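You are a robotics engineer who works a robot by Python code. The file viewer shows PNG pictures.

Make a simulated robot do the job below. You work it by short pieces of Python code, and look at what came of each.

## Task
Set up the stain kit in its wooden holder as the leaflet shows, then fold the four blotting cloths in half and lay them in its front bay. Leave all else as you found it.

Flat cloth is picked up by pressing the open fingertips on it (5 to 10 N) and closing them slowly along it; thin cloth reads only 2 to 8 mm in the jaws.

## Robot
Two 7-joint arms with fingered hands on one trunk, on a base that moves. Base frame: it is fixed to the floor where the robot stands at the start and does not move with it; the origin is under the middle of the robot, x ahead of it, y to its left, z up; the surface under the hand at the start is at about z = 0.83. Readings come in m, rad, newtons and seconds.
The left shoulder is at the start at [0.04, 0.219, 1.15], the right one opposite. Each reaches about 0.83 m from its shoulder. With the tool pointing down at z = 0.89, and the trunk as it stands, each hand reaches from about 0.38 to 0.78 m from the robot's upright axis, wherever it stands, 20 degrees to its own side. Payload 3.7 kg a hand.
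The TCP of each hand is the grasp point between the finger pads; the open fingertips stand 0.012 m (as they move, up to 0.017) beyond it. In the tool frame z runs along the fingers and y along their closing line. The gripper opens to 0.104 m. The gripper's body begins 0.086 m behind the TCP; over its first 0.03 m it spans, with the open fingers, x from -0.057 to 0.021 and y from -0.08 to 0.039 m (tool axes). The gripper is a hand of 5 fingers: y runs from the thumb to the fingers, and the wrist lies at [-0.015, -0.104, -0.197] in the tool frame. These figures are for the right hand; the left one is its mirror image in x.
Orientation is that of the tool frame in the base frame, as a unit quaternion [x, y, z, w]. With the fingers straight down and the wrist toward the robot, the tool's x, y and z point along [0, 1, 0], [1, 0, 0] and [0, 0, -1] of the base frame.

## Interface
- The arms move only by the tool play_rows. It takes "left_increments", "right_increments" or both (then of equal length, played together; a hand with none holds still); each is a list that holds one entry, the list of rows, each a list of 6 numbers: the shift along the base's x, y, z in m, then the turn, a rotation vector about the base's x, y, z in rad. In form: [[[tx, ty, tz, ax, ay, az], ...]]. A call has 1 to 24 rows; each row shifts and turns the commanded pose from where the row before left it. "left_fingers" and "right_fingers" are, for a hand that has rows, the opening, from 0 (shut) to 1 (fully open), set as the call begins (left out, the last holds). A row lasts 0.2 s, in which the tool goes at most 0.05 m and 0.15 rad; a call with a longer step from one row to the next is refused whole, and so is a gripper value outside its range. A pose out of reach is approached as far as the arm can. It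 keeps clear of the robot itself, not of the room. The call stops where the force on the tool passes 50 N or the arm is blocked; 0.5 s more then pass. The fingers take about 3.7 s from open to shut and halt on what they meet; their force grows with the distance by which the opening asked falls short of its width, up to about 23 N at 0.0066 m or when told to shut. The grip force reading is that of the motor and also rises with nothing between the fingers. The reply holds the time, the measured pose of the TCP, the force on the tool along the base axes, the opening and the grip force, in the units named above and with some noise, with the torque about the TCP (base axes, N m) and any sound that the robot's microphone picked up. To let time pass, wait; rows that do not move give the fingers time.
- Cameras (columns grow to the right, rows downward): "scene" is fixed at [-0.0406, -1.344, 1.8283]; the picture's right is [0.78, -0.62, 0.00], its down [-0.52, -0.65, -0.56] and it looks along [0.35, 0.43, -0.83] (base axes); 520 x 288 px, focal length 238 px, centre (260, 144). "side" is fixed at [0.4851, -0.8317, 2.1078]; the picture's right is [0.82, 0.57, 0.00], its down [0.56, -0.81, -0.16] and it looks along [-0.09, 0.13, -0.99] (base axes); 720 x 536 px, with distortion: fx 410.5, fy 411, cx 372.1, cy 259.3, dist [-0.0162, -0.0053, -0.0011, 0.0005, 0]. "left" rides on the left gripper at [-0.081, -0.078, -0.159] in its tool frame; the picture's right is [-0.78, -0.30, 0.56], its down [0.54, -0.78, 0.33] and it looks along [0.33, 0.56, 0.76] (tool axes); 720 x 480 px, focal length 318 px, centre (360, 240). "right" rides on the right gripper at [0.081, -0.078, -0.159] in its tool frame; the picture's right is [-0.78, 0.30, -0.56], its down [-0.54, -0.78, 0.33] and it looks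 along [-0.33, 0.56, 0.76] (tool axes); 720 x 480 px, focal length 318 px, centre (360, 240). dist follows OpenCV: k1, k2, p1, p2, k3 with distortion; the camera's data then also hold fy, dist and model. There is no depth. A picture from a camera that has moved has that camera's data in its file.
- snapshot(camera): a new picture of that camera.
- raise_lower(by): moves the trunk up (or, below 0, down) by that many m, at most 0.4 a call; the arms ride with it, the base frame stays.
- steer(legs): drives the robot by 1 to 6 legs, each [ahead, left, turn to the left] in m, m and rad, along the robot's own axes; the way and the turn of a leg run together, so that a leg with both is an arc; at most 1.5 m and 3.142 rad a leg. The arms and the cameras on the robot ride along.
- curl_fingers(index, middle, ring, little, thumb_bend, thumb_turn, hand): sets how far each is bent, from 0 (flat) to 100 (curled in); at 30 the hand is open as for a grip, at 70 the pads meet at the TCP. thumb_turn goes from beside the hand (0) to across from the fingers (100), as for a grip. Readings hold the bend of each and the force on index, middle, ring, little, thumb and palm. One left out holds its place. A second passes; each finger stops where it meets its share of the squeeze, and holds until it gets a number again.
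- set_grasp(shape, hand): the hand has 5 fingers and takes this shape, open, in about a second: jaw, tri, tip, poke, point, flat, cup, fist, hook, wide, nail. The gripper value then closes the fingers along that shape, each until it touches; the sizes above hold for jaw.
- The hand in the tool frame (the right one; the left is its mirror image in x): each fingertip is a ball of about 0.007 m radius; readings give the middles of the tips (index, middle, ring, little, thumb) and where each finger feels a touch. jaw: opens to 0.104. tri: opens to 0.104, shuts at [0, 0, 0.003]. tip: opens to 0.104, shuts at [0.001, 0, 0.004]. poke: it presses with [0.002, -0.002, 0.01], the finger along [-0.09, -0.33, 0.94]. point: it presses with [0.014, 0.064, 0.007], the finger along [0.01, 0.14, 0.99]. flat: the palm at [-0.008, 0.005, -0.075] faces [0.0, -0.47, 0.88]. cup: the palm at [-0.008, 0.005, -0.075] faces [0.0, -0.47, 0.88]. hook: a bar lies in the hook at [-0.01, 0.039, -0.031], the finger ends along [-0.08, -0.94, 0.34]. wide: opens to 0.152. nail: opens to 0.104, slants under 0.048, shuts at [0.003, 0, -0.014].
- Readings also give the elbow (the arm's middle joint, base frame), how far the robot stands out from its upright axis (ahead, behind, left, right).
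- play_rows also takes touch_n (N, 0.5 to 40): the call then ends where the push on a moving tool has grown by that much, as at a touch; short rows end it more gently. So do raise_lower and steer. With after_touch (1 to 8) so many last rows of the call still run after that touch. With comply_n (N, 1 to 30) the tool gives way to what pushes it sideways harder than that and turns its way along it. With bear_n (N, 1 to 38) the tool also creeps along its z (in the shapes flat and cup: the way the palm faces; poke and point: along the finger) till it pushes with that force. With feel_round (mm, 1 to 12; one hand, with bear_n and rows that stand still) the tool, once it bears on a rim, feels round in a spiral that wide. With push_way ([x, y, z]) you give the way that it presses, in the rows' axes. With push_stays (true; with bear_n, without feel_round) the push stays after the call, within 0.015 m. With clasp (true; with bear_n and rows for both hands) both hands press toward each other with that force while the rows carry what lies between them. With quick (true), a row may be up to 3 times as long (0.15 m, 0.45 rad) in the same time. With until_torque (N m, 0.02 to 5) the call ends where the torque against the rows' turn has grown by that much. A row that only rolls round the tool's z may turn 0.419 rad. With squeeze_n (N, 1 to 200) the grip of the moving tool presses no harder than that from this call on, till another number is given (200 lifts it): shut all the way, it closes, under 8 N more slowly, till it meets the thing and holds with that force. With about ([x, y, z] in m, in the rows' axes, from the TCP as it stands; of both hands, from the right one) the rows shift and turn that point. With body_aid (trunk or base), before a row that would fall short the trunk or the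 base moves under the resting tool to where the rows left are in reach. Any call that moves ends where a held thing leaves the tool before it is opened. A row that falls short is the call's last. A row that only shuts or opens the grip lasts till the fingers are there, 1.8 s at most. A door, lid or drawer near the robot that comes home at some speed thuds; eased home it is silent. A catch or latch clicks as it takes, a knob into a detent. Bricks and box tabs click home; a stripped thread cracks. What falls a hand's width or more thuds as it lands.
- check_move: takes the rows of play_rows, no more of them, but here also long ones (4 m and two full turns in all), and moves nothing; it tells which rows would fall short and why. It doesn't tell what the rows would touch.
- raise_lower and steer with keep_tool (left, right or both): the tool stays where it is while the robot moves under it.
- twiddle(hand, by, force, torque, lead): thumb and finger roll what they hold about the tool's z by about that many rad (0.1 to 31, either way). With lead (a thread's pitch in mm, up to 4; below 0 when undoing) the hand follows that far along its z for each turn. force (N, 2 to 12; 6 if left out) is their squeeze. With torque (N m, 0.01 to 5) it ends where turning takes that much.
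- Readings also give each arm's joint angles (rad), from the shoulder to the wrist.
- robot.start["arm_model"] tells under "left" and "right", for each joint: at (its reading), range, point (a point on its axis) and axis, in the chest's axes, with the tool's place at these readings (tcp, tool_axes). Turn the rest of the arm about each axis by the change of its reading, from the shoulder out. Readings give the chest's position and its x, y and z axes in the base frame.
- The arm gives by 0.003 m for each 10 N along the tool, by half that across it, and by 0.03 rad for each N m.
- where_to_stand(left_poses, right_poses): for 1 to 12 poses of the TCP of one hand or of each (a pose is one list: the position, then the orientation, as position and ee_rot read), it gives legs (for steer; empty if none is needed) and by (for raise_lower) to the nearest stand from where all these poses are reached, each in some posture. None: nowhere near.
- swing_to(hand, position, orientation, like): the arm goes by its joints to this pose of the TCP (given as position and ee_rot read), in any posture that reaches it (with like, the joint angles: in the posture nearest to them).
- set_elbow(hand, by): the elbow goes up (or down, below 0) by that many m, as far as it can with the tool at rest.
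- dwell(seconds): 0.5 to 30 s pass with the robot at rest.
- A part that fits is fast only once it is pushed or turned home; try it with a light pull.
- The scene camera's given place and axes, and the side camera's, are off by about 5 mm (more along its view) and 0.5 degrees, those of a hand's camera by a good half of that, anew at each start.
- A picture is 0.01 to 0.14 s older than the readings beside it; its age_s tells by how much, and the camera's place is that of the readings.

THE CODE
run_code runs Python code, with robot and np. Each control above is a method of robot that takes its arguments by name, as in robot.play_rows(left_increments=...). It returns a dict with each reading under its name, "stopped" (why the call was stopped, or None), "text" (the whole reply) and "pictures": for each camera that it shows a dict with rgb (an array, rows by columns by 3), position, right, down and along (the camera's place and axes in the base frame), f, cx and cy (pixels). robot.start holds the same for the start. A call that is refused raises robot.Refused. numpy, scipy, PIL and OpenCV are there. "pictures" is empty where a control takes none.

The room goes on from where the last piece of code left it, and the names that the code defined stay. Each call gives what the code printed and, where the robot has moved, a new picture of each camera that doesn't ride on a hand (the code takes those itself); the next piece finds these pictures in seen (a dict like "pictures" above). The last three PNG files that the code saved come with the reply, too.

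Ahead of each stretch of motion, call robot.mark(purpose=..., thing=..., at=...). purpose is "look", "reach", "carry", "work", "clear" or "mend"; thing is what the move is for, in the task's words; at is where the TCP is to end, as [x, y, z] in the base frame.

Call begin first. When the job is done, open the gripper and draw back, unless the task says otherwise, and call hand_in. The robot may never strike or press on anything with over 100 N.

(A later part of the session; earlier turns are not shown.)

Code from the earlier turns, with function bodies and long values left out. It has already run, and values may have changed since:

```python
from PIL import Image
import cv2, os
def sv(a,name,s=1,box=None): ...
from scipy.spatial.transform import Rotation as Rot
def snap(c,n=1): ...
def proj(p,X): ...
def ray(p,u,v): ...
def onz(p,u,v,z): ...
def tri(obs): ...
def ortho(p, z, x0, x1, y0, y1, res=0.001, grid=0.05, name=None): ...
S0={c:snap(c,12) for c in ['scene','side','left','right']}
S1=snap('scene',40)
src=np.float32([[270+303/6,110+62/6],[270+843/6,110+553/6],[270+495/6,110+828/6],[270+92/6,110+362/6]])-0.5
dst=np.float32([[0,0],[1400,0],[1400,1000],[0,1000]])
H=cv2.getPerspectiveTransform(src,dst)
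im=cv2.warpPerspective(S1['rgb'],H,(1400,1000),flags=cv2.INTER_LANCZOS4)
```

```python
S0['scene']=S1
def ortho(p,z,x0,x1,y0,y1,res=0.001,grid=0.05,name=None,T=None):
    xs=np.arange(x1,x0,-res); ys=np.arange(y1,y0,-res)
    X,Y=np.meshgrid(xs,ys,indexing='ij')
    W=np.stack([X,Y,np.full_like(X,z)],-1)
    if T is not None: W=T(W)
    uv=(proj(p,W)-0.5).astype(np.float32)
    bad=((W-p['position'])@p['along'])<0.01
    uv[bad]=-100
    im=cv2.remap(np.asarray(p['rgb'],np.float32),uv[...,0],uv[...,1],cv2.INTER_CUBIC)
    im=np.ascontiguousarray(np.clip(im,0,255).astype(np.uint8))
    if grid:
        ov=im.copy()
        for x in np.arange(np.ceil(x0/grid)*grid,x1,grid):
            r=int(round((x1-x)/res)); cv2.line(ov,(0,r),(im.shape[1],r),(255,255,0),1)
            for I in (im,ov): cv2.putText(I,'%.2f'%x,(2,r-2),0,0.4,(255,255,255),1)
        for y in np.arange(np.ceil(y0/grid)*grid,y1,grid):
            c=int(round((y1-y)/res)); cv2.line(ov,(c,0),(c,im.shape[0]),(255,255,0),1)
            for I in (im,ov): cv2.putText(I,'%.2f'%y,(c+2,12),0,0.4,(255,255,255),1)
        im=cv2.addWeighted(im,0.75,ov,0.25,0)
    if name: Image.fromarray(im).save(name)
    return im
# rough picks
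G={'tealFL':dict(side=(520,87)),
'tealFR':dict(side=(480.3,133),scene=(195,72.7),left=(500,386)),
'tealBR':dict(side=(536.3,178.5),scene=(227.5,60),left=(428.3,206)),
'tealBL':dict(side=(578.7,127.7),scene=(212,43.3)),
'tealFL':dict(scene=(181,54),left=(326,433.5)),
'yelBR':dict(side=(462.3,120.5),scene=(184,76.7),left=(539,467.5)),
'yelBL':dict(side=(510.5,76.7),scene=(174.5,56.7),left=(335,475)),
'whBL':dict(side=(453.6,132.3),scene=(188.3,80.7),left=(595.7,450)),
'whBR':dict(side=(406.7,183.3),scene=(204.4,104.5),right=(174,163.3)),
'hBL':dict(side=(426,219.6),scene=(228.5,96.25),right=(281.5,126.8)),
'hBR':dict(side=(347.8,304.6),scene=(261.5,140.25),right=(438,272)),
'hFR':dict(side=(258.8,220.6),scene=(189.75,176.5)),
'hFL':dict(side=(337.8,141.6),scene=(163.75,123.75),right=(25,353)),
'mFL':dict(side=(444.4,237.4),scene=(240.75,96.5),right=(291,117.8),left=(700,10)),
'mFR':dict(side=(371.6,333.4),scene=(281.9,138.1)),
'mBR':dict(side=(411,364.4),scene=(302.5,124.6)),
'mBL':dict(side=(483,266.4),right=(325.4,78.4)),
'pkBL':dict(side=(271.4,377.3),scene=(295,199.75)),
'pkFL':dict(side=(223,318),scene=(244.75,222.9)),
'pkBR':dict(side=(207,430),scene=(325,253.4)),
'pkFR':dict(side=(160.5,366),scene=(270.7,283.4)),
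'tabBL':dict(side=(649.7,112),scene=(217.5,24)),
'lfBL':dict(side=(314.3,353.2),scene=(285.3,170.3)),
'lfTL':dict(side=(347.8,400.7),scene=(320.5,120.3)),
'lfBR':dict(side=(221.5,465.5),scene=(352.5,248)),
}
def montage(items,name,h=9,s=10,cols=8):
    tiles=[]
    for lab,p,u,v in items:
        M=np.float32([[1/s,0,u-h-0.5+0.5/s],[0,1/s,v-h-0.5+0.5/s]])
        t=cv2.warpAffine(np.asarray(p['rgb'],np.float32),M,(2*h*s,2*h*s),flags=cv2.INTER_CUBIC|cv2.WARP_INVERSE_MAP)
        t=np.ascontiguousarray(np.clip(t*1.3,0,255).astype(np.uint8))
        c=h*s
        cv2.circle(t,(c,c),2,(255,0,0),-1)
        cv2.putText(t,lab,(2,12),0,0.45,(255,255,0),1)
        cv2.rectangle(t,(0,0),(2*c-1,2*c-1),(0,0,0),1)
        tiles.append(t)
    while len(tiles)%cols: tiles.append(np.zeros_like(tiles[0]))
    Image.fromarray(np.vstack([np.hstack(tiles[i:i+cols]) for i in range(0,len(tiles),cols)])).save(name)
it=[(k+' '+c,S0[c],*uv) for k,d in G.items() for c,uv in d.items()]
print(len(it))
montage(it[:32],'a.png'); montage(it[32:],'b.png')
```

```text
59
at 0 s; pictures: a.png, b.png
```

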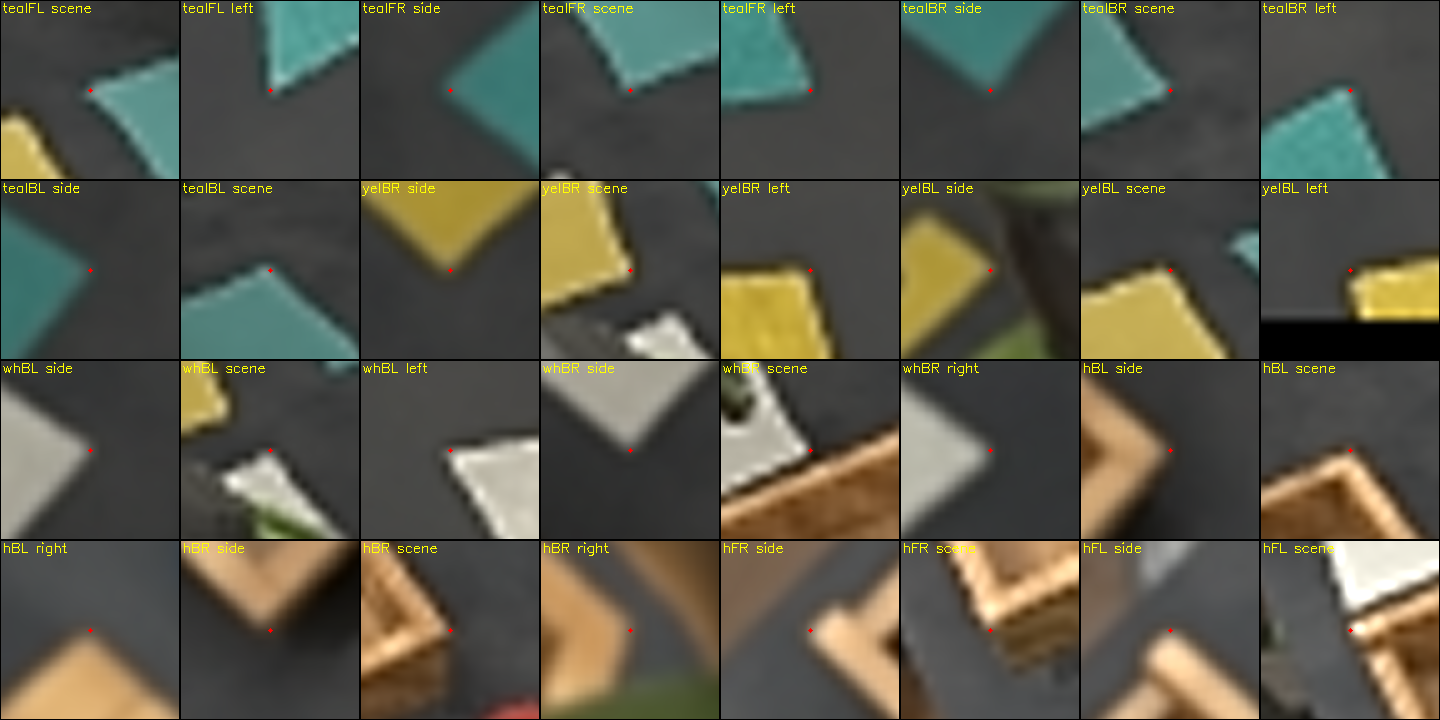

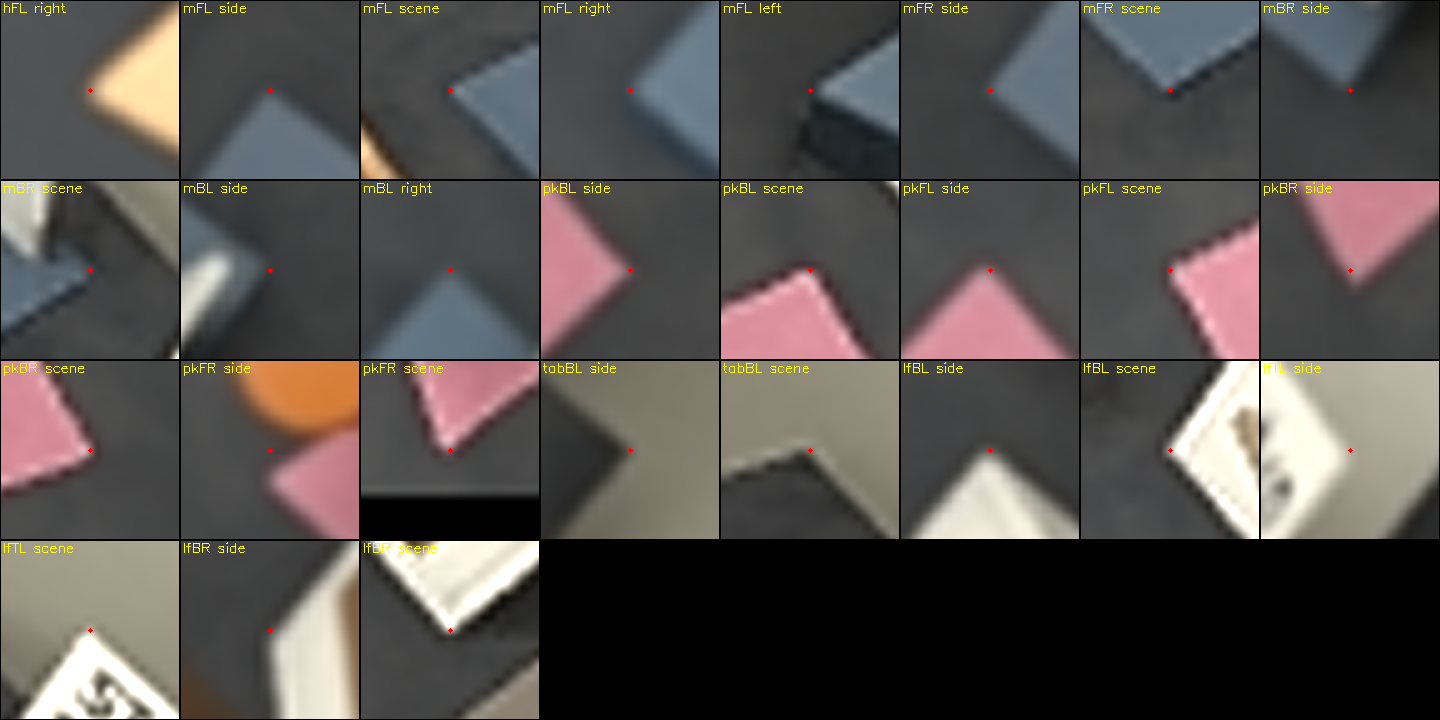

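```python
from scipy.optimize import least_squares
def adj(k,c,du,dv): u,v=G[k][c]; G[k][c]=(u+du,v+dv)
adj('tealFL','scene',-0.5,0.1); adj('tealFL','left',0.2,0.7); adj('tealFR','side',-0.6,0); adj('tealFR','left',0.3,0.2); adj('tealFR','scene',-0.2,0.3)
adj('tealBR','side',0,0.3); adj('tealBR','left',0,-0.5); adj('tealBL','scene',-0.2,-0.5); adj('yelBR','side',-0.3,0.2); adj('yelBR','scene',0.2,0.5)
adj('yelBL','side',0.4,-0.1); adj('yelBL','scene',0,-0.4); adj('yelBL','left',-0.2,0.2); adj('whBL','left',-0.4,0.2); adj('whBL','side',0.2,0); adj('whBR','right',0.3,0.2)
adj('hBR','side',-0.9,0); adj('hBR','right',0.3,-0.2); adj('hFL','right',-0.4,0); adj('hFL','scene',-0.3,-0.2); adj('hFR','scene',-0.2,0); adj('mFL','left',0,0.4); adj('mBL','side',-0.3,-0.2)
adj('pkFL','side',-0.4,-0.6); adj('pkBR','side',0.3,1.9); adj('pkFR','side',-0.4,3.1); adj('pkFR','scene',-0.6,0.3); adj('pkBR','scene',0.3,0.5); adj('pkFL','scene',-0.3,-0.2); adj('pkBL','scene',0.2,-0.4); adj('lfBR','side',-0.2,1.2); adj('lfBL','side',-0.3,0)
def corr(p,d):
    q=dict(p); R=Rot.from_rotvec(d[3:6]).as_matrix()
    q['position']=p['position']+d[:3]
    for k in ['right','down','along']: q[k]=R@p[k]
    return q
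cams=['scene','side','left','right']; keys=list(G)
X0=np.array([tri([(S0[c],*uv) for c,uv in G[k].items()])[0] for k in keys])
def resid(x):
    C={c:corr(S0[c],x[6*i:6*i+6]) for i,c in enumerate(cams)}
    zt,zh,zm=x[24:27]; X=x[27:].reshape(-1,3); r=[]
    for k,Xk in zip(keys,X):
        for c,uv in G[k].items(): r+=list((proj(C[c],Xk)-uv)/0.35)
        if k[:2] in('te','ye','wh','pk'): r.append((Xk[2]-zt-0.0015)/0.001)
        if k[:3]=='tab': r.append((Xk[2]-zt)/0.0005)
        if k[0]=='h': r.append((Xk[2]-zh)/0.0003)
        if k[0]=='m': r.append((Xk[2]-zm)/0.0003)
    for i,c in enumerate(cams):
        d=x[6*i:6*i+6]
        if i<2: r+=[d[:3]@S0[c]['right']/0.005,d[:3]@S0[c]['down']/0.005,d[:3]@S0[c]['along']/0.01]+list(d[3:]/0.007)
        else: r+=list(d[:3]/0.003)+list(d[3:]/0.005)
    r.append((zt-0.83)/0.004)
    return np.array(r)
sol=least_squares(resid,np.r_[np.zeros(24),0.83,0.88,0.835,X0.ravel()],loss='soft_l1',f_scale=2)
x=sol.x; np.set_printoptions(precision=4,suppress=True,linewidth=170)
print(x[:24].reshape(4,6),x[24:27],np.std(sol.fun))
CC={c:x[6*i:6*i+6] for i,c in enumerate(cams)}
C0={c:corr(S0[c],CC[c]) for c in cams}
PT=dict(zip(keys,x[27:].reshape(-1,3)))
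for k in keys: print(k,PT[k],{c:np.round(proj(C0[c],PT[k])-uv,1).tolist() for c,uv in G[k].items()})
for a,b in [('hBL','hBR'),('hFL','hFR'),('hFL','hBL'),('hFR','hBR'),('mFL','mFR'),('mBL','mBR'),('mFL','mBL')]:
    d=PT[b]-PT[a]; print(a,b,np.linalg.norm(d),np.degrees(np.arctan2(d[1],d[0])))
```

```text
[[ 0.0043  0.004   0.009   0.0102 -0.0048 -0.0089]
 [ 0.0095  0.0017  0.0112  0.0032  0.0003  0.002 ]
 [-0.0274 -0.0023 -0.0403  0.059   0.0031 -0.2302]
 [ 0.0021  0.0002  0.008  -0.0038 -0.0032  0.0038]] [0.8275 0.881  0.8332] 8.120163724186183
tealFL [0.4843 0.101  0.8292] {'scene': [6.9, 0.4], 'left': [-0.1, 0.1]}
tealFR [ 0.4123 -0.1046  0.829 ] {'side': [-5.3, -0.4], 'scene': [-1.4, 1.0], 'left': [-0.2, -0.2]}
tealBR [ 0.6078 -0.1766  0.8296] {'side': [-23.5, 2.3], 'scene': [-2.7, 7.1], 'left': [-0.6, 0.0]}
tealBL [0.6926 0.1134 0.8289] {'side': [-0.1, -0.0], 'scene': [0.1, -0.1]}
yelBR [ 0.352  -0.0873  0.8281] {'side': [0.0, -1.5], 'scene': [-0.4, -0.6], 'left': [0.1, -0.2]}
yelBL [0.4435 0.1107 0.8294] {'side': [4.7, 12.7], 'scene': [7.0, -0.2], 'left': [0.1, 0.4]}
whBL [ 0.3422 -0.1311  0.8287] {'side': [-1.1, -4.8], 'scene': [-2.5, 0.1], 'left': [-0.0, -0.2]}
whBR [ 0.3242 -0.3809  0.8286] {'side': [0.1, -0.4], 'scene': [-0.1, 0.0], 'right': [0.1, 0.0]}
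hBL [ 0.4472 -0.4635  0.8811] {'side': [0.2, 0.0], 'scene': [0.4, -0.0], 'right': [-0.1, 0.2]}
hBR [ 0.396  -0.8178  0.881 ] {'side': [-0.1, -0.2], 'scene': [0.1, 0.2], 'right': [0.1, -0.1]}
hFR [ 0.022  -0.7638  0.881 ] {'side': [-0.1, 0.3], 'scene': [-0.3, -0.5]}
hFL [ 0.0723 -0.4113  0.881 ] {'side': [-0.0, 0.2], 'scene': [0.4, -0.4], 'right': [-0.0, 0.1]}
mFL [ 0.5382 -0.4589  0.833 ] {'side': [4.3, 0.7], 'scene': [1.1, -1.7], 'right': [0.2, -5.4], 'left': [0.6, 0.3]}
mFR [ 0.5071 -0.8466  0.8332] {'side': [0.1, 0.1], 'scene': [-0.3, 0.1]}
mBR [ 0.658  -0.8537  0.8332] {'side': [0.0, -0.3], 'scene': [0.7, 0.1]}
mBL [ 0.6785 -0.4724  0.8333] {'side': [0.8, 0.0], 'right': [-0.2, 0.6]}
pkBL [ 0.3312 -1.1299  0.8289] {'side': [-0.0, 0.2], 'scene': [-0.3, -0.1]}
pkFL [ 0.0966 -1.0714  0.829 ] {'side': [-0.0, -0.2], 'scene': [0.3, 0.1]}
pkBR [ 0.2682 -1.3668  0.8291] {'side': [0.1, -0.2], 'scene': [0.3, 0.1]}
pkFR [ 0.0356 -1.3065  0.829 ] {'side': [0.0, -0.1], 'scene': [0.1, 0.0]}
tabBL [0.866  0.3065 0.8274] {'side': [-0.0, 0.1], 'scene': [-0.3, -0.3]}
lfBL [ 0.3955 -0.9966  0.8304] {'side': [0.0, 0.0], 'scene': [-0.0, -0.0]}
lfTL [ 0.5483 -1.0069  1.0933] {'side': [0.0, 0.2], 'scene': [-0.3, -0.0]}
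lfBR [ 0.3641 -1.4184  0.8355] {'side': [0.0, 0.1], 'scene': [-0.1, -0.0]}
hBL hBR 0.35791773701209323 -98.22620046973618
hFL hFR 0.356026446919828 -98.13021932135639
hFL hBL 0.3785390751181658 -7.931011135261069
hFR hBR 0.37793763782597933 -8.21733792229326
mFL mFR 0.38897838179497246 -94.58950192468336
mBL mBR 0.3818438241661854 -93.07743799271464
mFL mBL 0.14095938290411134 -5.498117986566378
at 0 s; pictures: none, as the robot has not moved
```

```python
G['mBL']['left']=G['mFL'].pop('left')
X0=np.array([tri([(S0[c],*uv) for c,uv in G[k].items()])[0] for k in keys])
sol=least_squares(resid,np.r_[np.zeros(24),0.83,0.88,0.835,X0.ravel()],loss='soft_l1',f_scale=2,x_scale=0.01)
x=sol.x
print(x[:24].reshape(4,6),x[24:27],np.std(sol.fun))
CC={c:x[6*i:6*i+6] for i,c in enumerate(cams)}
C0={c:corr(S0[c],CC[c]) for c in cams}
PT=dict(zip(keys,x[27:].reshape(-1,3)))
for k in keys: print(k,PT[k],{c:np.round(proj(C0[c],PT[k])-uv,1).tolist() for c,uv in G[k].items()})
for a,b in [('hBL','hBR'),('hFL','hFR'),('hFL','hBL'),('hFR','hBR'),('mFL','mFR'),('mBL','mBR'),('mFL','mBL')]:
    d=PT[b]-PT[a]; print(a,b,np.linalg.norm(d),np.degrees(np.arctan2(d[1],d[0])))
```

```text
[[ 0.0028  0.0053 -0.0049  0.012  -0.0036 -0.0112]
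 [ 0.0011 -0.0004 -0.0047  0.0033 -0.0014  0.    ]
 [-0.0026  0.0019  0.0045  0.0036  0.002  -0.    ]
 [ 0.0016 -0.0027  0.0003 -0.0069  0.001   0.0003]] [0.8215 0.8756 0.8285] 0.5432997928901871
tealFL [0.4479 0.1324 0.8229] {'scene': [-0.1, -0.2], 'left': [0.0, -0.0]}
tealFR [ 0.4227 -0.1033  0.8226] {'side': [-0.2, -0.1], 'scene': [-0.2, -0.4], 'left': [0.0, -0.1]}
tealBR [ 0.6609 -0.1322  0.8228] {'side': [-0.1, -0.2], 'scene': [0.1, 0.0], 'left': [-0.0, -0.1]}
tealBL [0.687 0.104 0.823] {'side': [0.0, -0.0], 'scene': [0.0, 0.1]}
yelBR [ 0.3516 -0.1     0.8228] {'side': [0.1, 0.1], 'scene': [0.4, -0.2], 'left': [0.0, 0.1]}
yelBL [0.402  0.1327 0.8231] {'side': [0.0, 0.1], 'scene': [-0.1, 0.2], 'left': [-0.0, 0.0]}
whBL [ 0.3517 -0.1505  0.8233] {'side': [0.2, 0.0], 'scene': [0.3, 0.4], 'left': [-0.0, 0.0]}
whBR [ 0.3204 -0.3867  0.8228] {'side': [0.0, -0.3], 'scene': [-0.1, 0.3], 'right': [0.1, -0.0]}
hBL [ 0.4417 -0.4691  0.8757] {'side': [0.0, 0.0], 'scene': [0.3, 0.1], 'right': [-0.1, 0.0]}
hBR [ 0.3905 -0.8203  0.8756] {'side': [-0.2, -0.1], 'scene': [0.1, 0.2], 'right': [0.0, -0.2]}
hFR [ 0.0201 -0.7655  0.8756] {'side': [-0.1, 0.3], 'scene': [-0.3, -0.4]}
hFL [ 0.0706 -0.4159  0.8756] {'side': [0.0, 0.1], 'scene': [0.3, -0.2], 'right': [-0.0, 0.1]}
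mFL [ 0.5195 -0.4702  0.8285] {'side': [-0.1, -0.1], 'scene': [-0.1, -0.2], 'right': [0.1, -0.1]}
mFR [ 0.5007 -0.8487  0.8285] {'side': [0.1, 0.2], 'scene': [-0.3, 0.1]}
mBR [ 0.6504 -0.856   0.8285] {'side': [-0.0, -0.3], 'scene': [0.6, 0.1]}
mBL [ 0.6699 -0.4787  0.8285] {'side': [0.2, -0.0], 'right': [-0.0, 0.2], 'left': [-0.0, 0.0]}
pkBL [ 0.3258 -1.1293  0.8229] {'side': [-0.0, 0.2], 'scene': [-0.3, -0.1]}
pkFL [ 0.0933 -1.0707  0.8231] {'side': [0.0, -0.2], 'scene': [0.3, 0.1]}
pkBR [ 0.2628 -1.3642  0.8231] {'side': [0.1, -0.2], 'scene': [0.3, 0.1]}
pkFR [ 0.0323 -1.3038  0.823 ] {'side': [0.0, -0.0], 'scene': [0.1, 0.0]}
tabBL [0.8596 0.2957 0.8215] {'side': [0.0, 0.1], 'scene': [-0.3, -0.1]}
lfBL [ 0.3899 -0.9972  0.825 ] {'side': [0.0, 0.0], 'scene': [-0.0, -0.0]}
lfTL [ 0.541  -1.0079  1.0856] {'side': [0.0, 0.3], 'scene': [-0.5, -0.0]}
lfBR [ 0.3577 -1.4155  0.8296] {'side': [0.0, 0.1], 'scene': [-0.1, -0.0]}
hBL hBR 0.35495681047089944 -98.2851150077367
hFL hFR 0.35320688817914675 -98.2097102858322
hFL hBL 0.3748899677392163 -8.15083007741528
hFR hBR 0.37442510925941597 -8.418489027779215
mFL mFR 0.3790079934881124 -92.84035842930014
mBL mBR 0.37780009698762734 -92.95894296113677
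mFL mBL 0.15058097035574478 -3.2588169814579206
at 0 s; pictures: none, as the robot has not moved
```

```python
ZT=0.8215
def frame(o,yaw):
    R=Rot.from_euler('z',yaw).as_matrix(); o=np.array([o[0],o[1],0.0])
    return (lambda P: np.asarray(P,float)@R.T+o),(lambda P:(np.asarray(P,float)-o)@R)
hc=np.mean([PT[k] for k in['hBL','hBR','hFL','hFR']],0); HY=np.radians(-8.26)
Hw,Hl=frame(hc,HY)
mc=np.mean([PT[k] for k in['mBL','mBR','mFL','mFR']],0); MY=np.radians(-2.95)
Mw,Ml=frame(mc,MY)
print(hc,mc)
R5=lambda X,Y:(C0['right'],230+X/5,50+Y/5)
D5=lambda X,Y:(C0['side'],250+X/5,130+Y/5)
E8=lambda X,Y:(C0['scene'],160+X/8,70+Y/8)
for nm,obs in {'longL':[R5(603,79),D5(1139,677),E8(813,84)],'longR':[R5(1183,638),D5(808,1121),E8(1112,356)],
 's1L':[R5(634,358),D5(930,648),E8(737,198)],'s1R':[R5(763,471),D5(864,738),E8(790,241)],
 's2L':[R5(686,279),D5(1004,704),E8(803,163)],'s2R':[R5(805,388),D5(933,795),E8(855,208)],
 's3L':[R5(922,618),D5(789,834),E8(862,318)],'s3R':[D5(726,922),E8(920,371)],
 's4L':[R5(958,529),D5(864,891),E8(927,280)],'s4R':[R5(1060,627),D5(797,979),E8(985,331)]}.items():
    X,e=tri(obs); print(nm,X,Ml(X),e)
for nm,obs in {'green':[(C0['side'],252.9,246.2),E8(370,828)],'blue':[(C0['side'],220,263),E8(383,1020)],'brown':[(C0['side'],246.3,321.2),E8(754,942)],'red':[D5(340,975),E8(876,660)],'orange':[(C0['side'],166,355),(C0['scene'],50+850/4,1029/4)]}.items():
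    X,e=tri(obs); print(nm,X,Hl(X),e)
for nm,a in {'g1top':R5(425,590),'g2top':R5(585,730),'gLtop':R5(143,566)}.items(): print(nm,Hl(onz(*a,0.8756)))
for nm,a in {'g1bot':R5(367,653),'g2bot':R5(518,790),'gLbot':R5(88,648),'cornerbot':R5(222,520)}.items(): print(nm,Hl(onz(*a,0.8295)))
for nm,a in {'g1':D5(768,537),'g2':D5(700,604),'g3':D5(626,684),'g4':D5(553,762),'gR':D5(410,768),'gL':D5(768,392)}.items(): print(nm,Hl(onz(*a,0.86)))
ortho(C0['side'],0.8756,-0.22,0.22,-0.22,0.22,0.0004,0.02,'a.png',T=Hw)
ortho(C0['right'],0.8756,-0.22,0.22,-0.22,0.22,0.0004,0.02,'b.png',T=Hw)
print('skirt',onz(C0['side'],541,22,0.08),onz(C0['side'],638,97,0.08))
print('edge',onz(C0['side'],112,361,ZT),onz(C0['side'],472,1,ZT),onz(C0['side'],338,136,ZT),Hl(onz(C0['side'],112,361,ZT)),Hl(onz(C0['side'],472,1,ZT)),Hl(PT['tabBL']))
```

```text
[ 0.2307 -0.6177  0.8756] [ 0.5851 -0.6634  0.8285]
longL [ 0.648 -0.505  0.9  ] [0.0546 0.1615 0.9   ] [array([0.5, 0.8]), array([0.6, 0.3]), array([-0.4, -0. ])]
longR [ 0.6296 -0.8297  0.9007] [ 0.053  -0.1637  0.9007] [array([0.7, 0.6]), array([0.9, 0.2]), array([-0.4,  0.2])]
s1L [ 0.5351 -0.5617  0.8998] [-0.0552  0.099   0.8998] [array([0. , 0.3]), array([0.1, 0.3]), array([-0.2, -0.1])]
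s1R [ 0.533  -0.6235  0.9022] [-0.0541  0.0372  0.9022] [array([2. , 0.5]), array([ 1.4, -1.2]), array([-0. ,  0.7])]
s2L [ 0.59   -0.565   0.9002] [-0.0002  0.0985  0.9002] [array([ 0.3, -0.3]), array([0.3, 0.4]), array([-0.3,  0.1])]
s2R [ 0.5859 -0.6275  0.9023] [-0.0011  0.0359  0.9023] [array([2.3, 1. ]), array([ 1.9, -1.3]), array([-0.1,  0.7])]
s3L [ 0.5283 -0.701   0.8996] [-0.0548 -0.0405  0.8996] [array([0.3, 0.1]), array([0.3, 0.5]), array([-0.4,  0.1])]
s3R [ 0.525  -0.7642  0.906 ] [-0.0549 -0.1037  0.906 ] [array([0. , 0.1]), array([-0., -0.])]
s4L [ 0.5824 -0.704   0.9011] [-0.0006 -0.0406  0.9011] [array([ 0.2, -0.1]), array([0.2, 0.4]), array([-0.3,  0.1])]
s4R [ 0.5793 -0.7647  0.9015] [-0.0006 -0.1015  0.9015] [array([1.3, 0.1]), array([ 1.2, -0.4]), array([-0.3,  0.6])]
green [ 0.0766 -0.8387  0.9399] [-0.1208 -0.2408  0.9399] [array([0. , 0.1]), array([-0.1, -0. ])]
blue [ 0.0264 -0.9315  0.9364] [-0.1572 -0.3398  0.9364] [array([-0.1, -0.2]), array([0.1, 0. ])]
brown [ 0.191  -1.0181  0.9443] [ 0.0182 -0.4019  0.9443] [array([-0.1, -0.4]), array([0.3, 0. ])]
red [ 0.3593 -0.915   0.9125] [ 0.17   -0.2758  0.9125] [array([-0. , -0.1]), array([ 0.1, -0. ])]
orange [ 0.0562 -1.2293  0.9191] [-0.0848 -0.6303  0.9191] [array([0. , 0.3]), array([-0.3, -0. ])]
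g1top [0.1716 0.1011 0.8756]
g2top [0.1734 0.0355 0.8756]
gLtop [0.108  0.1616 0.8756]
g1bot [0.1754 0.1015 0.8295]
g2bot [0.1745 0.0342 0.8295]
gLbot [0.1062 0.1625 0.8295]
cornerbot [0.1768 0.1628 0.8295]
g1 [0.173  0.0924 0.86  ]
g2 [0.1706 0.0327 0.86  ]
g3 [ 0.171  -0.0348  0.86  ]
g4 [ 0.1711 -0.1002  0.86  ]
gR [ 0.1099 -0.1621  0.86  ]
gL [0.1107 0.1611 0.86  ]
skirt [0.317  1.0772 0.08  ] [0.9811 0.9896 0.08  ]
edge [-0.1056 -1.3714  0.8215] [0.1343 0.3081 0.8215] [ 0.041  -0.3808  0.8215] [-0.2245 -0.7942  0.8215] [-0.2284  0.9023  0.8215] [0.4911 0.9943 0.8215]
at 0 s; pictures: a.png, b.png
```

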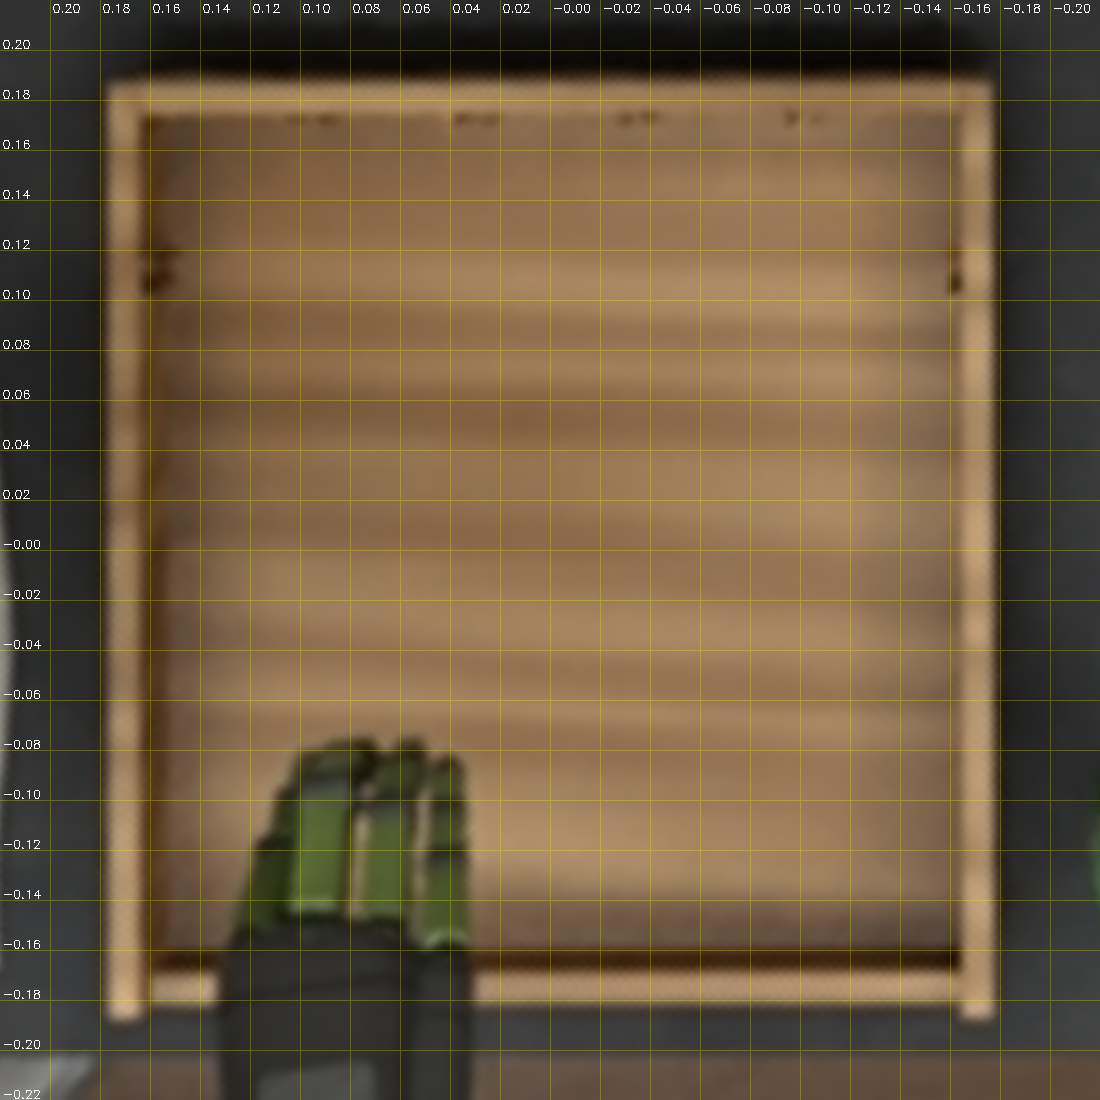

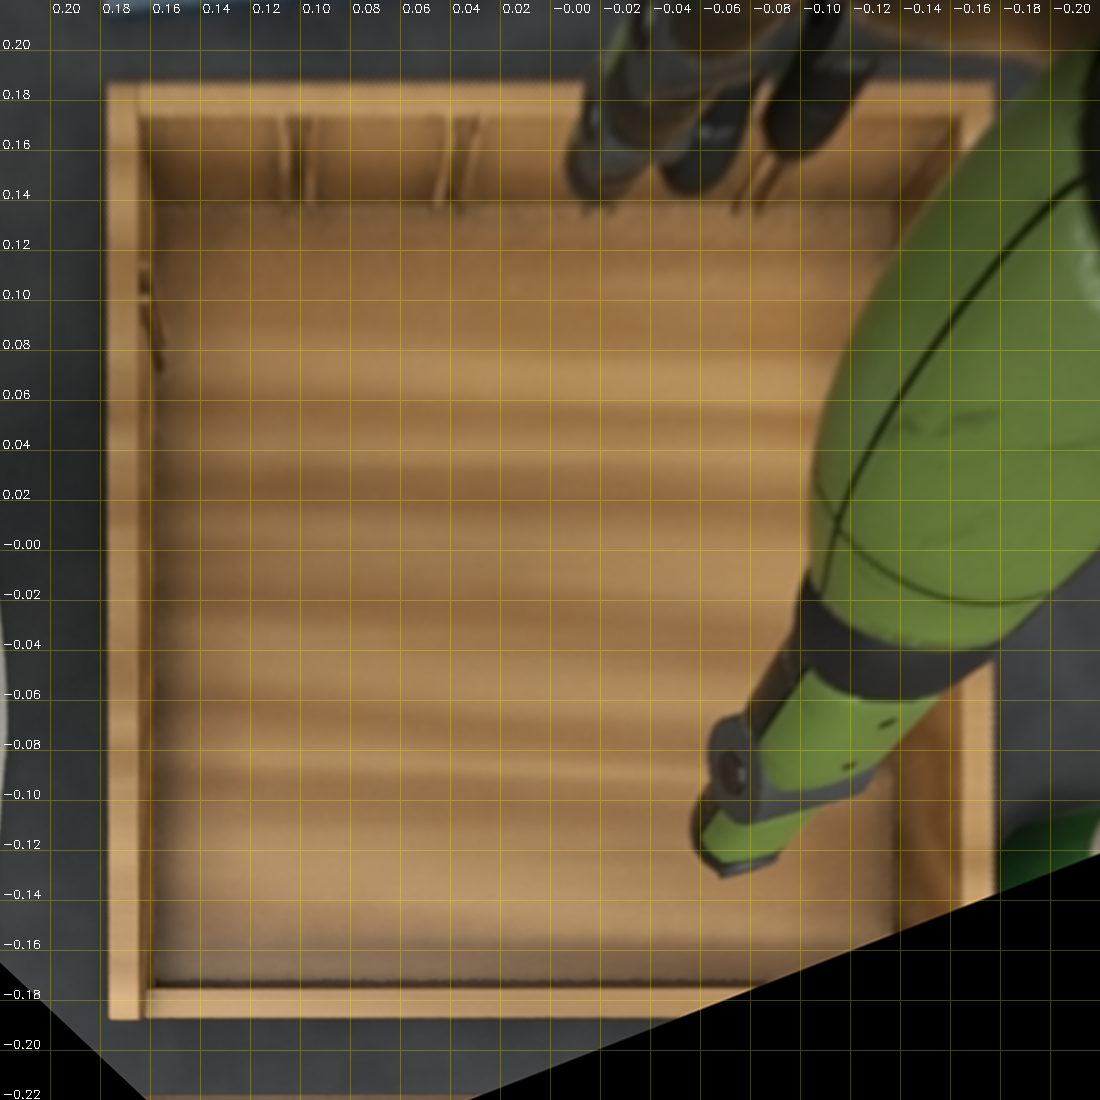

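```python
AM=robot.start['arm_model']
def fk(h,q,pts=False):
    m=AM[h]; R=np.eye(3); t=np.zeros(3); Ps=[]; As=[]
    for i in range(7):
        a=np.array(m['axis'][i]); a=a/np.linalg.norm(a); p=np.array(m['point'][i])
        Ps.append(R@p+t); As.append(R@a)
        Ri=Rot.from_rotvec(a*(q[i]-m['at'][i])).as_matrix()
        t=R@(p-Ri@p)+t; R=R@Ri
    P=R@np.array(m['tcp'])+t; Rt=R@np.array(m['tool_axes']).T
    return (P,Rt,np.array(Ps),np.array(As)) if pts else (P,Rt)
def Rtool(yaw=0,pitch=0,roll=0):
    # degrees; yaw about z; pitch>0 leans the fingers forward (away from wrist); roll about the closing line
    R0=np.array([[0,1,0],[1,0,0],[0,0,-1.]]).T
    return Rot.from_euler('z',yaw,degrees=True).as_matrix()@Rot.from_euler('y',-pitch,degrees=True).as_matrix()@Rot.from_euler('x',roll,degrees=True).as_matrix()@R0
def ik(h,P,R,base,q0,zc=1.149,it=80):
    Rb=Rot.from_euler('z',base[2]).as_matrix(); Pc=Rb.T@(np.array(P)-[base[0],base[1],zc]); Rc=Rb.T@R
    q=np.array(q0,float); lo,hi=np.array(AM[h]['range']).T; mid=(lo+hi)/2
    for k in range(it):
        p,r,Ps,As=fk(h,q,True)
        e=np.r_[Pc-p,0.3*Rot.from_matrix(Rc@r.T).as_rotvec()]
        J=np.vstack([np.cross(As,p-Ps).T,0.3*As.T])
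        Ji=J.T@np.linalg.inv(J@J.T+1e-4*np.eye(6))
        g=-0.08*((q-mid)/((hi-lo)/2))**5 if k<it-15 else np.zeros(7)
        dq=Ji@e+(np.eye(7)-Ji@J)@g
        q=np.clip(q+dq*min(1,0.3/max(1e-9,abs(dq).max())),lo+0.02,hi-0.02)
    p,r,Ps,As=fk(h,q,True)
    return q,np.linalg.norm(Pc-p),np.min(np.minimum(q-lo,hi-q)),Rb@Ps[3]+[base[0],base[1],zc]
st=robot.start
for h in['left','right']: print(fk(h,st[h+'_joint angles'])[0]+st['chest position'],st[h+'_position'])
poses={'Lpick':(Mw([0.054,0,0.89]),Rtool(-3)),'Lplace':(Hw([0.109,0,0.89]),Rtool(-8.3)),'Lup':(Mw([0.054,0,0.99]),Rtool(-3)),
's1':(Mw([-0.055,0.069,0.89]),Rtool(-3)),'s4':(Mw([0,-0.07,0.89]),Rtool(-3)),'p1':(Hw([0.143,0.1,0.89]),Rtool(-98)),'p4':(Hw([0.143,-0.1,0.89]),Rtool(-98)),'p4up':(Hw([0.143,-0.1,0.98]),Rtool(-98))}
for base in [(-0.10,-0.80,HY),(-0.12,-0.72,HY),(-0.14,-0.85,HY),(-0.16,-0.8,HY)]:
    print(base,Hl([base[0],base[1],0]))
    for k,(P_,R_) in poses.items():
        q,e,m,el=ik('left',P_,R_,base,st['left_joint angles']); print('  ',k,q.round(2),round(e,4),round(m,2),el.round(2))
def p7(P,R): return [float(v) for v in list(P)+list(Rot.from_matrix(R).as_quat())]
print(robot.where_to_stand(left_poses=[p7(*v) for v in poses.values()])['text'])
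```

```text
[ 0.4807 -0.1004  1.0451] [0.4823, -0.1023, 1.0426]
[ 0.153  -0.5649  1.0916] [0.1548, -0.5675, 1.0881]
(-0.1, -0.8, np.float64(-0.14416419621473162)) [-0.3011 -0.2279  0.    ]
   Lpick [ 1.52  0.44 -1.72  0.85 -1.88  0.87 -2.48] 0.0 0.53 [ 0.28 -0.51  1.13]
   Lplace [ 1.37  1.17 -1.61  2.34 -2.4   1.26 -1.82] 0.0 0.17 [ 0.15 -0.33  1.12]
   Lup [ 1.68  0.45 -1.67  0.87 -1.81  1.04 -2.55] 0.0 0.45 [ 0.28 -0.51  1.18]
   s1 [ 1.52  0.91 -1.69  1.55 -2.11  0.97 -2.21] 0.0 0.75 [ 0.21 -0.38  1.13]
   s4 [ 1.56  0.46 -1.77  1.19 -2.06  0.98 -2.1 ] 0.0 0.8 [ 0.28 -0.51  1.14]
   p1 [ 0.82  0.82 -0.46  1.34 -1.54  1.74 -2.98] 0.0549 0.02 [ 0.18 -0.39  1.01]
   p4 [ 0.98  0.69 -0.9   1.68 -1.56  1.39 -2.98] 0.0357 0.02 [ 0.21 -0.43  1.02]
   p4up [ 1.05  0.6  -0.68  1.71 -1.55  1.65 -2.98] 0.0305 0.02 [ 0.23 -0.45  1.03]
(-0.12, -0.72, np.float64(-0.14416419621473162)) [-0.3324 -0.1516  0.    ]
   Lpick [ 1.49  0.11 -1.67  0.41 -1.82  0.87 -2.62] 0.0 0.37 [ 0.26 -0.54  1.12]
   Lplace [ 1.51  0.85 -1.74  2.21 -2.38  1.34 -1.64] 0.0 0.3 [ 0.2  -0.32  1.13]
   Lup [ 1.65  0.13 -1.63  0.45 -1.78  1.03 -2.65] 0.0 0.35 [ 0.27 -0.53  1.17]
   s1 [ 1.55  0.68 -1.74  1.42 -2.12  1.   -2.09] 0.0 0.74 [ 0.23 -0.36  1.14]
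   s4 [ 1.54  0.18 -1.77  0.87 -1.99  0.97 -2.16] 0.0 0.58 [ 0.27 -0.51  1.14]
   p1 [ 0.93  0.72 -0.64  1.36 -1.55  1.63 -2.98] 0.0497 0.02 [ 0.18 -0.34  1.01]
   p4 [ 1.13  0.5  -1.09  1.51 -1.56  1.29 -2.98] 0.0335 0.02 [ 0.23 -0.41  1.04]
   p4up [ 1.21  0.45 -0.92  1.54 -1.56  1.5  -2.98] 0.0292 0.02 [ 0.24 -0.42  1.06]
(-0.14, -0.85, np.float64(-0.14416419621473162)) [-0.3335 -0.2831  0.    ]
   Lpick [ 1.47  0.27 -1.56  0.3  -1.69  0.83 -2.98] 0.0 0.02 [ 0.25 -0.61  1.12]
   Lplace [ 1.36  1.27 -1.57  2.19 -2.31  1.1  -2.04] 0.0 0.32 [ 0.08 -0.36  1.13]
   Lup [ 1.63  0.3  -1.56  0.37 -1.69  1.   -2.96] 0.0 0.04 [ 0.25 -0.61  1.17]
   s1 [ 1.52  0.89 -1.7   1.31 -1.96  0.86 -2.46] 0.0 0.55 [ 0.18 -0.43  1.14]
   s4 [ 1.53  0.47 -1.74  0.98 -1.94  0.9  -2.35] 0.0 0.65 [ 0.24 -0.55  1.14]
   p1 [ 1.1   0.77 -0.69  0.83 -1.53  1.76 -2.98] 0.067 0.02 [ 0.18 -0.46  1.06]
   p4 [ 0.97  0.66 -0.77  1.46 -1.55  1.52 -2.98] 0.0435 0.02 [ 0.17 -0.49  1.01]
   p4up [ 1.07  0.61 -0.62  1.5  -1.55  1.73 -2.98] 0.0381 0.02 [ 0.19 -0.5   1.04]
(-0.16, -0.8, np.float64(-0.14416419621473162)) [-0.3605 -0.2365  0.    ]
   Lpick [ 1.47  0.22 -1.72  0.35 -1.63  0.8  -2.8 ] 0.029 0.21 [ 0.23 -0.58  1.12]
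   Lplace [ 1.43  1.09 -1.62  2.12 -2.32  1.17 -1.94] 0.0 0.39 [ 0.11 -0.34  1.12]
   Lup [ 1.62  0.22 -1.64  0.35 -1.67  0.98 -2.83] 0.0238 0.17 [ 0.23 -0.58  1.17]
   s1 [ 1.53  0.75 -1.72  1.21 -1.96  0.88 -2.4 ] 0.0 0.6 [ 0.18 -0.42  1.14]
   s4 [ 1.51  0.26 -1.72  0.71 -1.89  0.89 -2.43] 0.0 0.57 [ 0.23 -0.57  1.13]
   p1 [ 1.14  0.68 -0.73  0.84 -1.54  1.71 -2.98] 0.064 0.02 [ 0.17 -0.43  1.06]
   p4 [ 1.07  0.55 -0.89  1.34 -1.56  1.46 -2.98] 0.0428 0.02 [ 0.18 -0.47  1.03]
   p4up [ 1.18  0.52 -0.76  1.38 -1.56  1.64 -2.98] 0.0379 0.02 [ 0.19 -0.48  1.05]
legs: [[0.0, -0.525, 0.0], [0.0, 0.0, -0.524]]
by: 0.0
at 0 s; pictures: scene, side
```

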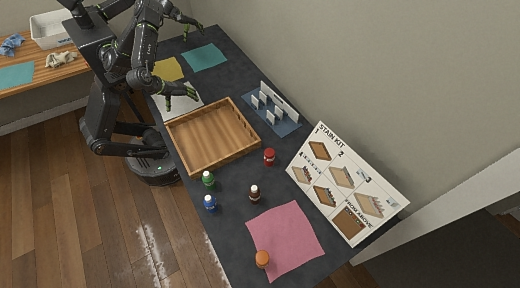

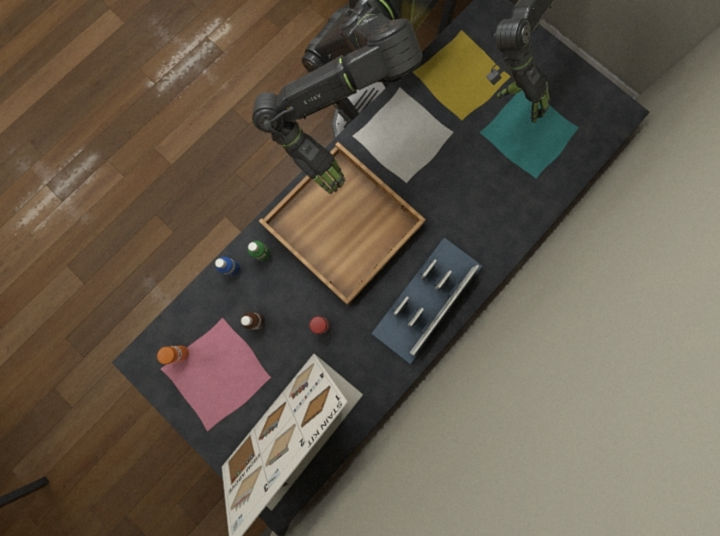

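```python
from scipy.spatial.transform import Slerp
def follow(h,q,base,wps,n=6,zc=1.149):
    out=[]
    Rb=Rot.from_euler('z',base[2]).as_matrix()
    p,r=fk(h,q); P0=Rb@p+[base[0],base[1],zc]; R0=Rb@Rot.from_matrix(r).as_matrix()
    for k,(P1,R1) in wps:
        rv=Rot.from_matrix(R1@R0.T).as_rotvec(); em=0; mm=9
        for s in np.linspace(0,1,n+1)[1:]:
            q,e,m,el=ik(h,P0+(np.array(P1)-P0)*s,Rot.from_rotvec(rv*s).as_matrix()@R0,base,q,zc,it=30); em=max(em,e); mm=min(mm,m)
        out.append((k,q.copy(),em,mm,el)); P0,R0=np.array(P1),R1
    return out
for h,uvs in [('left',[(-0.32,-0.2),(-0.32,-0.05),(-0.32,0.1)]),('right',[(-0.32,0.3),(-0.32,0.2),(-0.32,0.1),(-0.32,0.0)])]:
  for uv in uvs:
    b=Hw([uv[0],uv[1],0]); base=(b[0],b[1],HY)
    for yy in (-98,82):
        w=[('Lpick',poses['Lpick']),('Lplace',poses['Lplace']),('s1',poses['s1']),('p1',(Hw([0.143,0.1,0.89]),Rtool(yy))),('p4',(Hw([0.143,-0.1,0.89]),Rtool(yy)))]
        o=follow(h,st[h+'_joint angles'],base,w,5)
        print(h,uv,yy,[(k,round(e,3),round(m,2)) for k,q,e,m,el in o]); print('      ',o[0][1].round(2),o[1][1].round(2),o[3][1].round(2),o[4][1].round(2))
```

```text
left (-0.32, -0.2) -98 [('Lpick', np.float64(0.0), np.float64(0.45)), ('Lplace', np.float64(0.0), np.float64(0.24)), ('s1', np.float64(0.0), np.float64(0.38)), ('p1', np.float64(0.054), np.float64(0.02)), ('p4', np.float64(0.049), np.float64(0.02))]
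       [ 1.51  0.3  -1.72  0.65 -1.82  0.86 -2.55] [ 1.51  1.03 -1.75  2.28 -2.39  1.26 -1.73] [ 0.9   0.78 -0.57  1.31 -1.53  1.69 -2.98] [ 1.03  0.6  -0.95  1.59 -1.58  1.38 -2.98]
left (-0.32, -0.2) 82 [('Lpick', np.float64(0.0), np.float64(0.45)), ('Lplace', np.float64(0.0), np.float64(0.24)), ('s1', np.float64(0.0), np.float64(0.38)), ('p1', np.float64(0.0), np.float64(0.19)), ('p4', np.float64(0.0), np.float64(0.22))]
       [ 1.51  0.3  -1.72  0.65 -1.82  0.86 -2.55] [ 1.51  1.03 -1.75  2.28 -2.39  1.26 -1.73] [ 1.7   0.74 -1.96  1.78 -1.86  1.82 -0.54] [ 1.79  0.12 -2.08  1.51 -1.48  1.74 -0.28]
left (-0.32, -0.05) -98 [('Lpick', np.float64(0.0), np.float64(0.17)), ('Lplace', np.float64(0.0), np.float64(0.39)), ('s1', np.float64(0.0), np.float64(0.5)), ('p1', np.float64(0.039), np.float64(0.02)), ('p4', np.float64(0.036), np.float64(0.02))]
       [ 1.48 -0.16 -1.69  0.21 -1.84  0.9  -2.54] [ 1.66  0.46 -1.89  2.13 -2.3   1.4  -1.33] [ 1.02  0.69 -0.91  1.57 -1.51  1.41 -2.98] [ 1.26  0.31 -1.31  1.46 -1.57  1.12 -2.98]
left (-0.32, -0.05) 82 [('Lpick', np.float64(0.0), np.float64(0.17)), ('Lplace', np.float64(0.0), np.float64(0.39)), ('s1', np.float64(0.0), np.float64(0.5)), ('p1', np.float64(0.0), np.float64(0.23)), ('p4', np.float64(0.0), np.float64(0.07))]
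       [ 1.48 -0.16 -1.69  0.21 -1.84  0.9  -2.54] [ 1.66  0.46 -1.89  2.13 -2.3   1.4  -1.33] [ 1.77  0.29 -2.04  1.62 -1.58  1.78 -0.3 ] [ 1.68 -0.33 -2.01  0.96 -1.42  1.86 -0.36]
left (-0.32, 0.1) -98 [('Lpick', np.float64(0.078), np.float64(0.02)), ('Lplace', np.float64(0.039), np.float64(0.02)), ('s1', np.float64(0.0), np.float64(0.41)), ('p1', np.float64(0.029), np.float64(0.02)), ('p4', np.float64(0.027), np.float64(0.02))]
       [ 1.47 -0.25 -1.82  0.35 -1.93  0.97 -2.18] [ 1.7  -0.04 -1.89  1.74 -2.14  1.4  -1.23] [ 1.24  0.44 -1.27  1.53 -1.54  1.15 -2.98] [ 1.34 -0.14 -1.41  1.02 -1.57  1.04 -2.98]
left (-0.32, 0.1) 82 [('Lpick', np.float64(0.078), np.float64(0.02)), ('Lplace', np.float64(0.039), np.float64(0.02)), ('s1', np.float64(0.0), np.float64(0.41)), ('p1', np.float64(0.0), np.float64(0.16)), ('p4', np.float64(0.326), np.float64(0.02))]
       [ 1.47 -0.25 -1.82  0.35 -1.93  0.97 -2.18] [ 1.7  -0.04 -1.89  1.74 -2.14  1.4  -1.23] [ 1.7  -0.16 -1.99  1.19 -1.46  1.84 -0.29] [ 1.28 -0.38 -1.88  0.05 -1.95  1.91 -1.08]
right (-0.32, 0.3) -98 [('Lpick', np.float64(0.0), np.float64(0.14)), ('Lplace', np.float64(0.003), np.float64(0.02)), ('s1', np.float64(0.002), np.float64(0.02)), ('p1', np.float64(0.16), np.float64(0.02)), ('p4', np.float64(0.215), np.float64(0.02))]
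       [ 1.54 -0.06  1.91  0.49  1.68  0.85  2.46] [ 2.13 -0.38  2.45  2.21  2.29  0.95  1.03] [ 2.12 -0.38  2.52  2.08  1.27  0.57  2.98] [ 1.07 -0.38  1.06  1.76  1.65  1.33  2.98]
right (-0.32, 0.3) 82 [('Lpick', np.float64(0.0), np.float64(0.14)), ('Lplace', np.float64(0.003), np.float64(0.02)), ('s1', np.float64(0.002), np.float64(0.02)), ('p1', np.float64(0.001), np.float64(0.02)), ('p4', np.float64(0.0), np.float64(0.12))]
       [ 1.54 -0.06  1.91  0.49  1.68  0.85  2.46] [ 2.13 -0.38  2.45  2.21  2.29  0.95  1.03] [ 1.95 -0.37  2.36  1.6   1.51  1.52  0.49] [1.78 0.11 2.14 1.18 1.38 1.72 0.4 ]
right (-0.32, 0.2) -98 [('Lpick', np.float64(0.002), np.float64(0.02)), ('Lplace', np.float64(0.125), np.float64(0.02)), ('s1', np.float64(0.143), np.float64(0.02)), ('p1', np.float64(0.424), np.float64(0.02)), ('p4', np.float64(0.368), np.float64(0.02))]
       [ 1.59 -0.27  2.03  0.62  1.52  0.75  2.58] [ 2.3  -0.38  2.55  2.35  2.53  0.77  1.02] [ 2.68 -0.38  2.55  2.31  2.84 -0.84  2.41] [ 2.25 -0.38  2.55  1.86  2.84 -0.55  1.87]
right (-0.32, 0.2) 82 [('Lpick', np.float64(0.002), np.float64(0.02)), ('Lplace', np.float64(0.125), np.float64(0.02)), ('s1', np.float64(0.143), np.float64(0.02)), ('p1', np.float64(0.101), np.float64(0.02)), ('p4', np.float64(0.019), np.float64(0.02))]
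       [ 1.59 -0.27  2.03  0.62  1.52  0.75  2.58] [ 2.3  -0.38  2.55  2.35  2.53  0.77  1.02] [ 2.09 -0.38  2.55  1.66  1.53  1.32  0.62] [ 1.87 -0.14  2.24  1.45  1.42  1.62  0.41]
right (-0.32, 0.1) -98 [('Lpick', np.float64(0.049), np.float64(0.02)), ('Lplace', np.float64(0.275), np.float64(0.02)), ('s1', np.float64(0.307), np.float64(0.02)), ('p1', np.float64(0.536), np.float64(0.02)), ('p4', np.float64(0.503), np.float64(0.02))]
       [ 1.57 -0.38  2.04  0.48  1.28  0.72  2.92] [ 2.44 -0.38  2.55  2.49  2.84  0.72  1.04] [ 2.93 -0.38  2.55  2.49  2.84 -1.05  2.66] [ 2.41 -0.38  2.55  2.03  2.84 -0.66  2.09]
right (-0.32, 0.1) 82 [('Lpick', np.float64(0.049), np.float64(0.02)), ('Lplace', np.float64(0.275), np.float64(0.02)), ('s1', np.float64(0.307), np.float64(0.02)), ('p1', np.float64(0.245), np.float64(0.02)), ('p4', np.float64(0.132), np.float64(0.02))]
       [ 1.57 -0.38  2.04  0.48  1.28  0.72  2.92] [ 2.44 -0.38  2.55  2.49  2.84  0.72  1.04] [ 2.17 -0.38  2.55  1.74  1.64  1.24  0.72] [ 1.98 -0.34  2.42  1.6   1.47  1.47  0.49]
right (-0.32, 0.0) -98 [('Lpick', np.float64(0.156), np.float64(0.02)), ('Lplace', np.float64(0.403), np.float64(0.02)), ('s1', np.float64(0.471), np.float64(0.02)), ('p1', np.float64(0.627), np.float64(0.02)), ('p4', np.float64(0.581), np.float64(0.02))]
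       [ 1.5  -0.38  1.87  0.36  1.21  0.76  2.98] [ 2.47 -0.38  2.55  2.49  2.84  0.71  1.26] [ 2.95 -0.38  2.55  2.49  2.84 -1.34  2.47] [ 2.7  -0.38  2.55  2.32  2.84 -0.85  2.44]
right (-0.32, 0.0) 82 [('Lpick', np.float64(0.156), np.float64(0.02)), ('Lplace', np.float64(0.403), np.float64(0.02)), ('s1', np.float64(0.471), np.float64(0.02)), ('p1', np.float64(0.424), np.float64(0.02)), ('p4', np.float64(0.252), np.float64(0.02))]
       [ 1.5  -0.38  1.87  0.36  1.21  0.76  2.98] [ 2.47 -0.38  2.55  2.49  2.84  0.71  1.26] [ 2.27 -0.38  2.55  1.86  1.79  1.16  0.78] [ 2.09 -0.38  2.55  1.66  1.53  1.32  0.62]
at 0 s; pictures: none, as the robot has not moved
```

```python
LOG=[]
def show(r,hs=('left',)):
    global ST
    ST=r
    print('t',r['time'],'stopped:',r['stopped'],'base',r.get('robot x, y, heading'),'chest z',r['chest position'][2])
    for h in hs:
        P_=np.array(r[h+'_position']); R_=Rot.from_quat(r[h+'_ee_rot']).as_matrix()
        e=Rot.from_matrix(R_@Rtool().T).as_euler('xyz',degrees=True)
        print(h,P_,'H',Hl(P_),'rpy',e.round(1),'F',r[h+'_wrist_force'],'T',r[h+'_wrist_torque'],'w',r[h+'_grip_width'],'gf',r[h+'_grip_force'],'ff',r[h+'_finger forces'],'q',np.round(r[h+'_joint angles'],2))
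    ex=[l for l in r['text'].split('\n') if not l.startswith(('left_','right_','time','trunk','robot x','stands','chest'))]
    if ex: print('  |',' | '.join(ex))
    return r
ST=robot.start
robot.mark(purpose='reach',thing='long divider',at=[float(v) for v in Mw([0.054,0,0.89])])
r=robot.steer(legs=[[-0.03,-0.08,-0.145],[0.02,-0.665,0.0]]); show(r,('left','right'))
print(Hl([*r['robot x, y, heading'][:2],0]))
A1={c:snap(c,6) for c in ['left','right']}
sv(A1['left']['rgb'],'a.png',2); sv(A1['right']['rgb'],'b.png',2)
```

```text
t 4.9 stopped: None base [-0.1232, -0.7383, -0.168] chest z 1.1489
left [ 0.3367 -0.9222  1.0422] H [ 0.1486 -0.2861  1.0422] rpy [-0.   0.2 -9.7] F [-0.4, -0.3, 0.3] T [0.04, -0.04, 0.02] w 0.1036 gf 0.0 ff [0.1, 0.0, 0.1, 0.0, 0.0, 0.0] q [ 1.76  0.03 -1.49  1.56 -2.02  1.62 -1.64]
right [-0.0651 -1.3256  1.0874] H [-0.1911 -0.743   1.0874] rpy [  0.6  -0.  -10. ] F [0.1, -0.4, -0.2] T [0.05, 0.01, 0.02] w 0.1036 gf 0.1 ff [0.1, 0.0, 0.0, 0.0, 0.0, 0.0] q [2.45 0.39 1.3  1.91 1.3  1.67 0.81]
[-0.3329 -0.1702  0.    ]
at 5 s; pictures: scene, side, a.png, b.png
```

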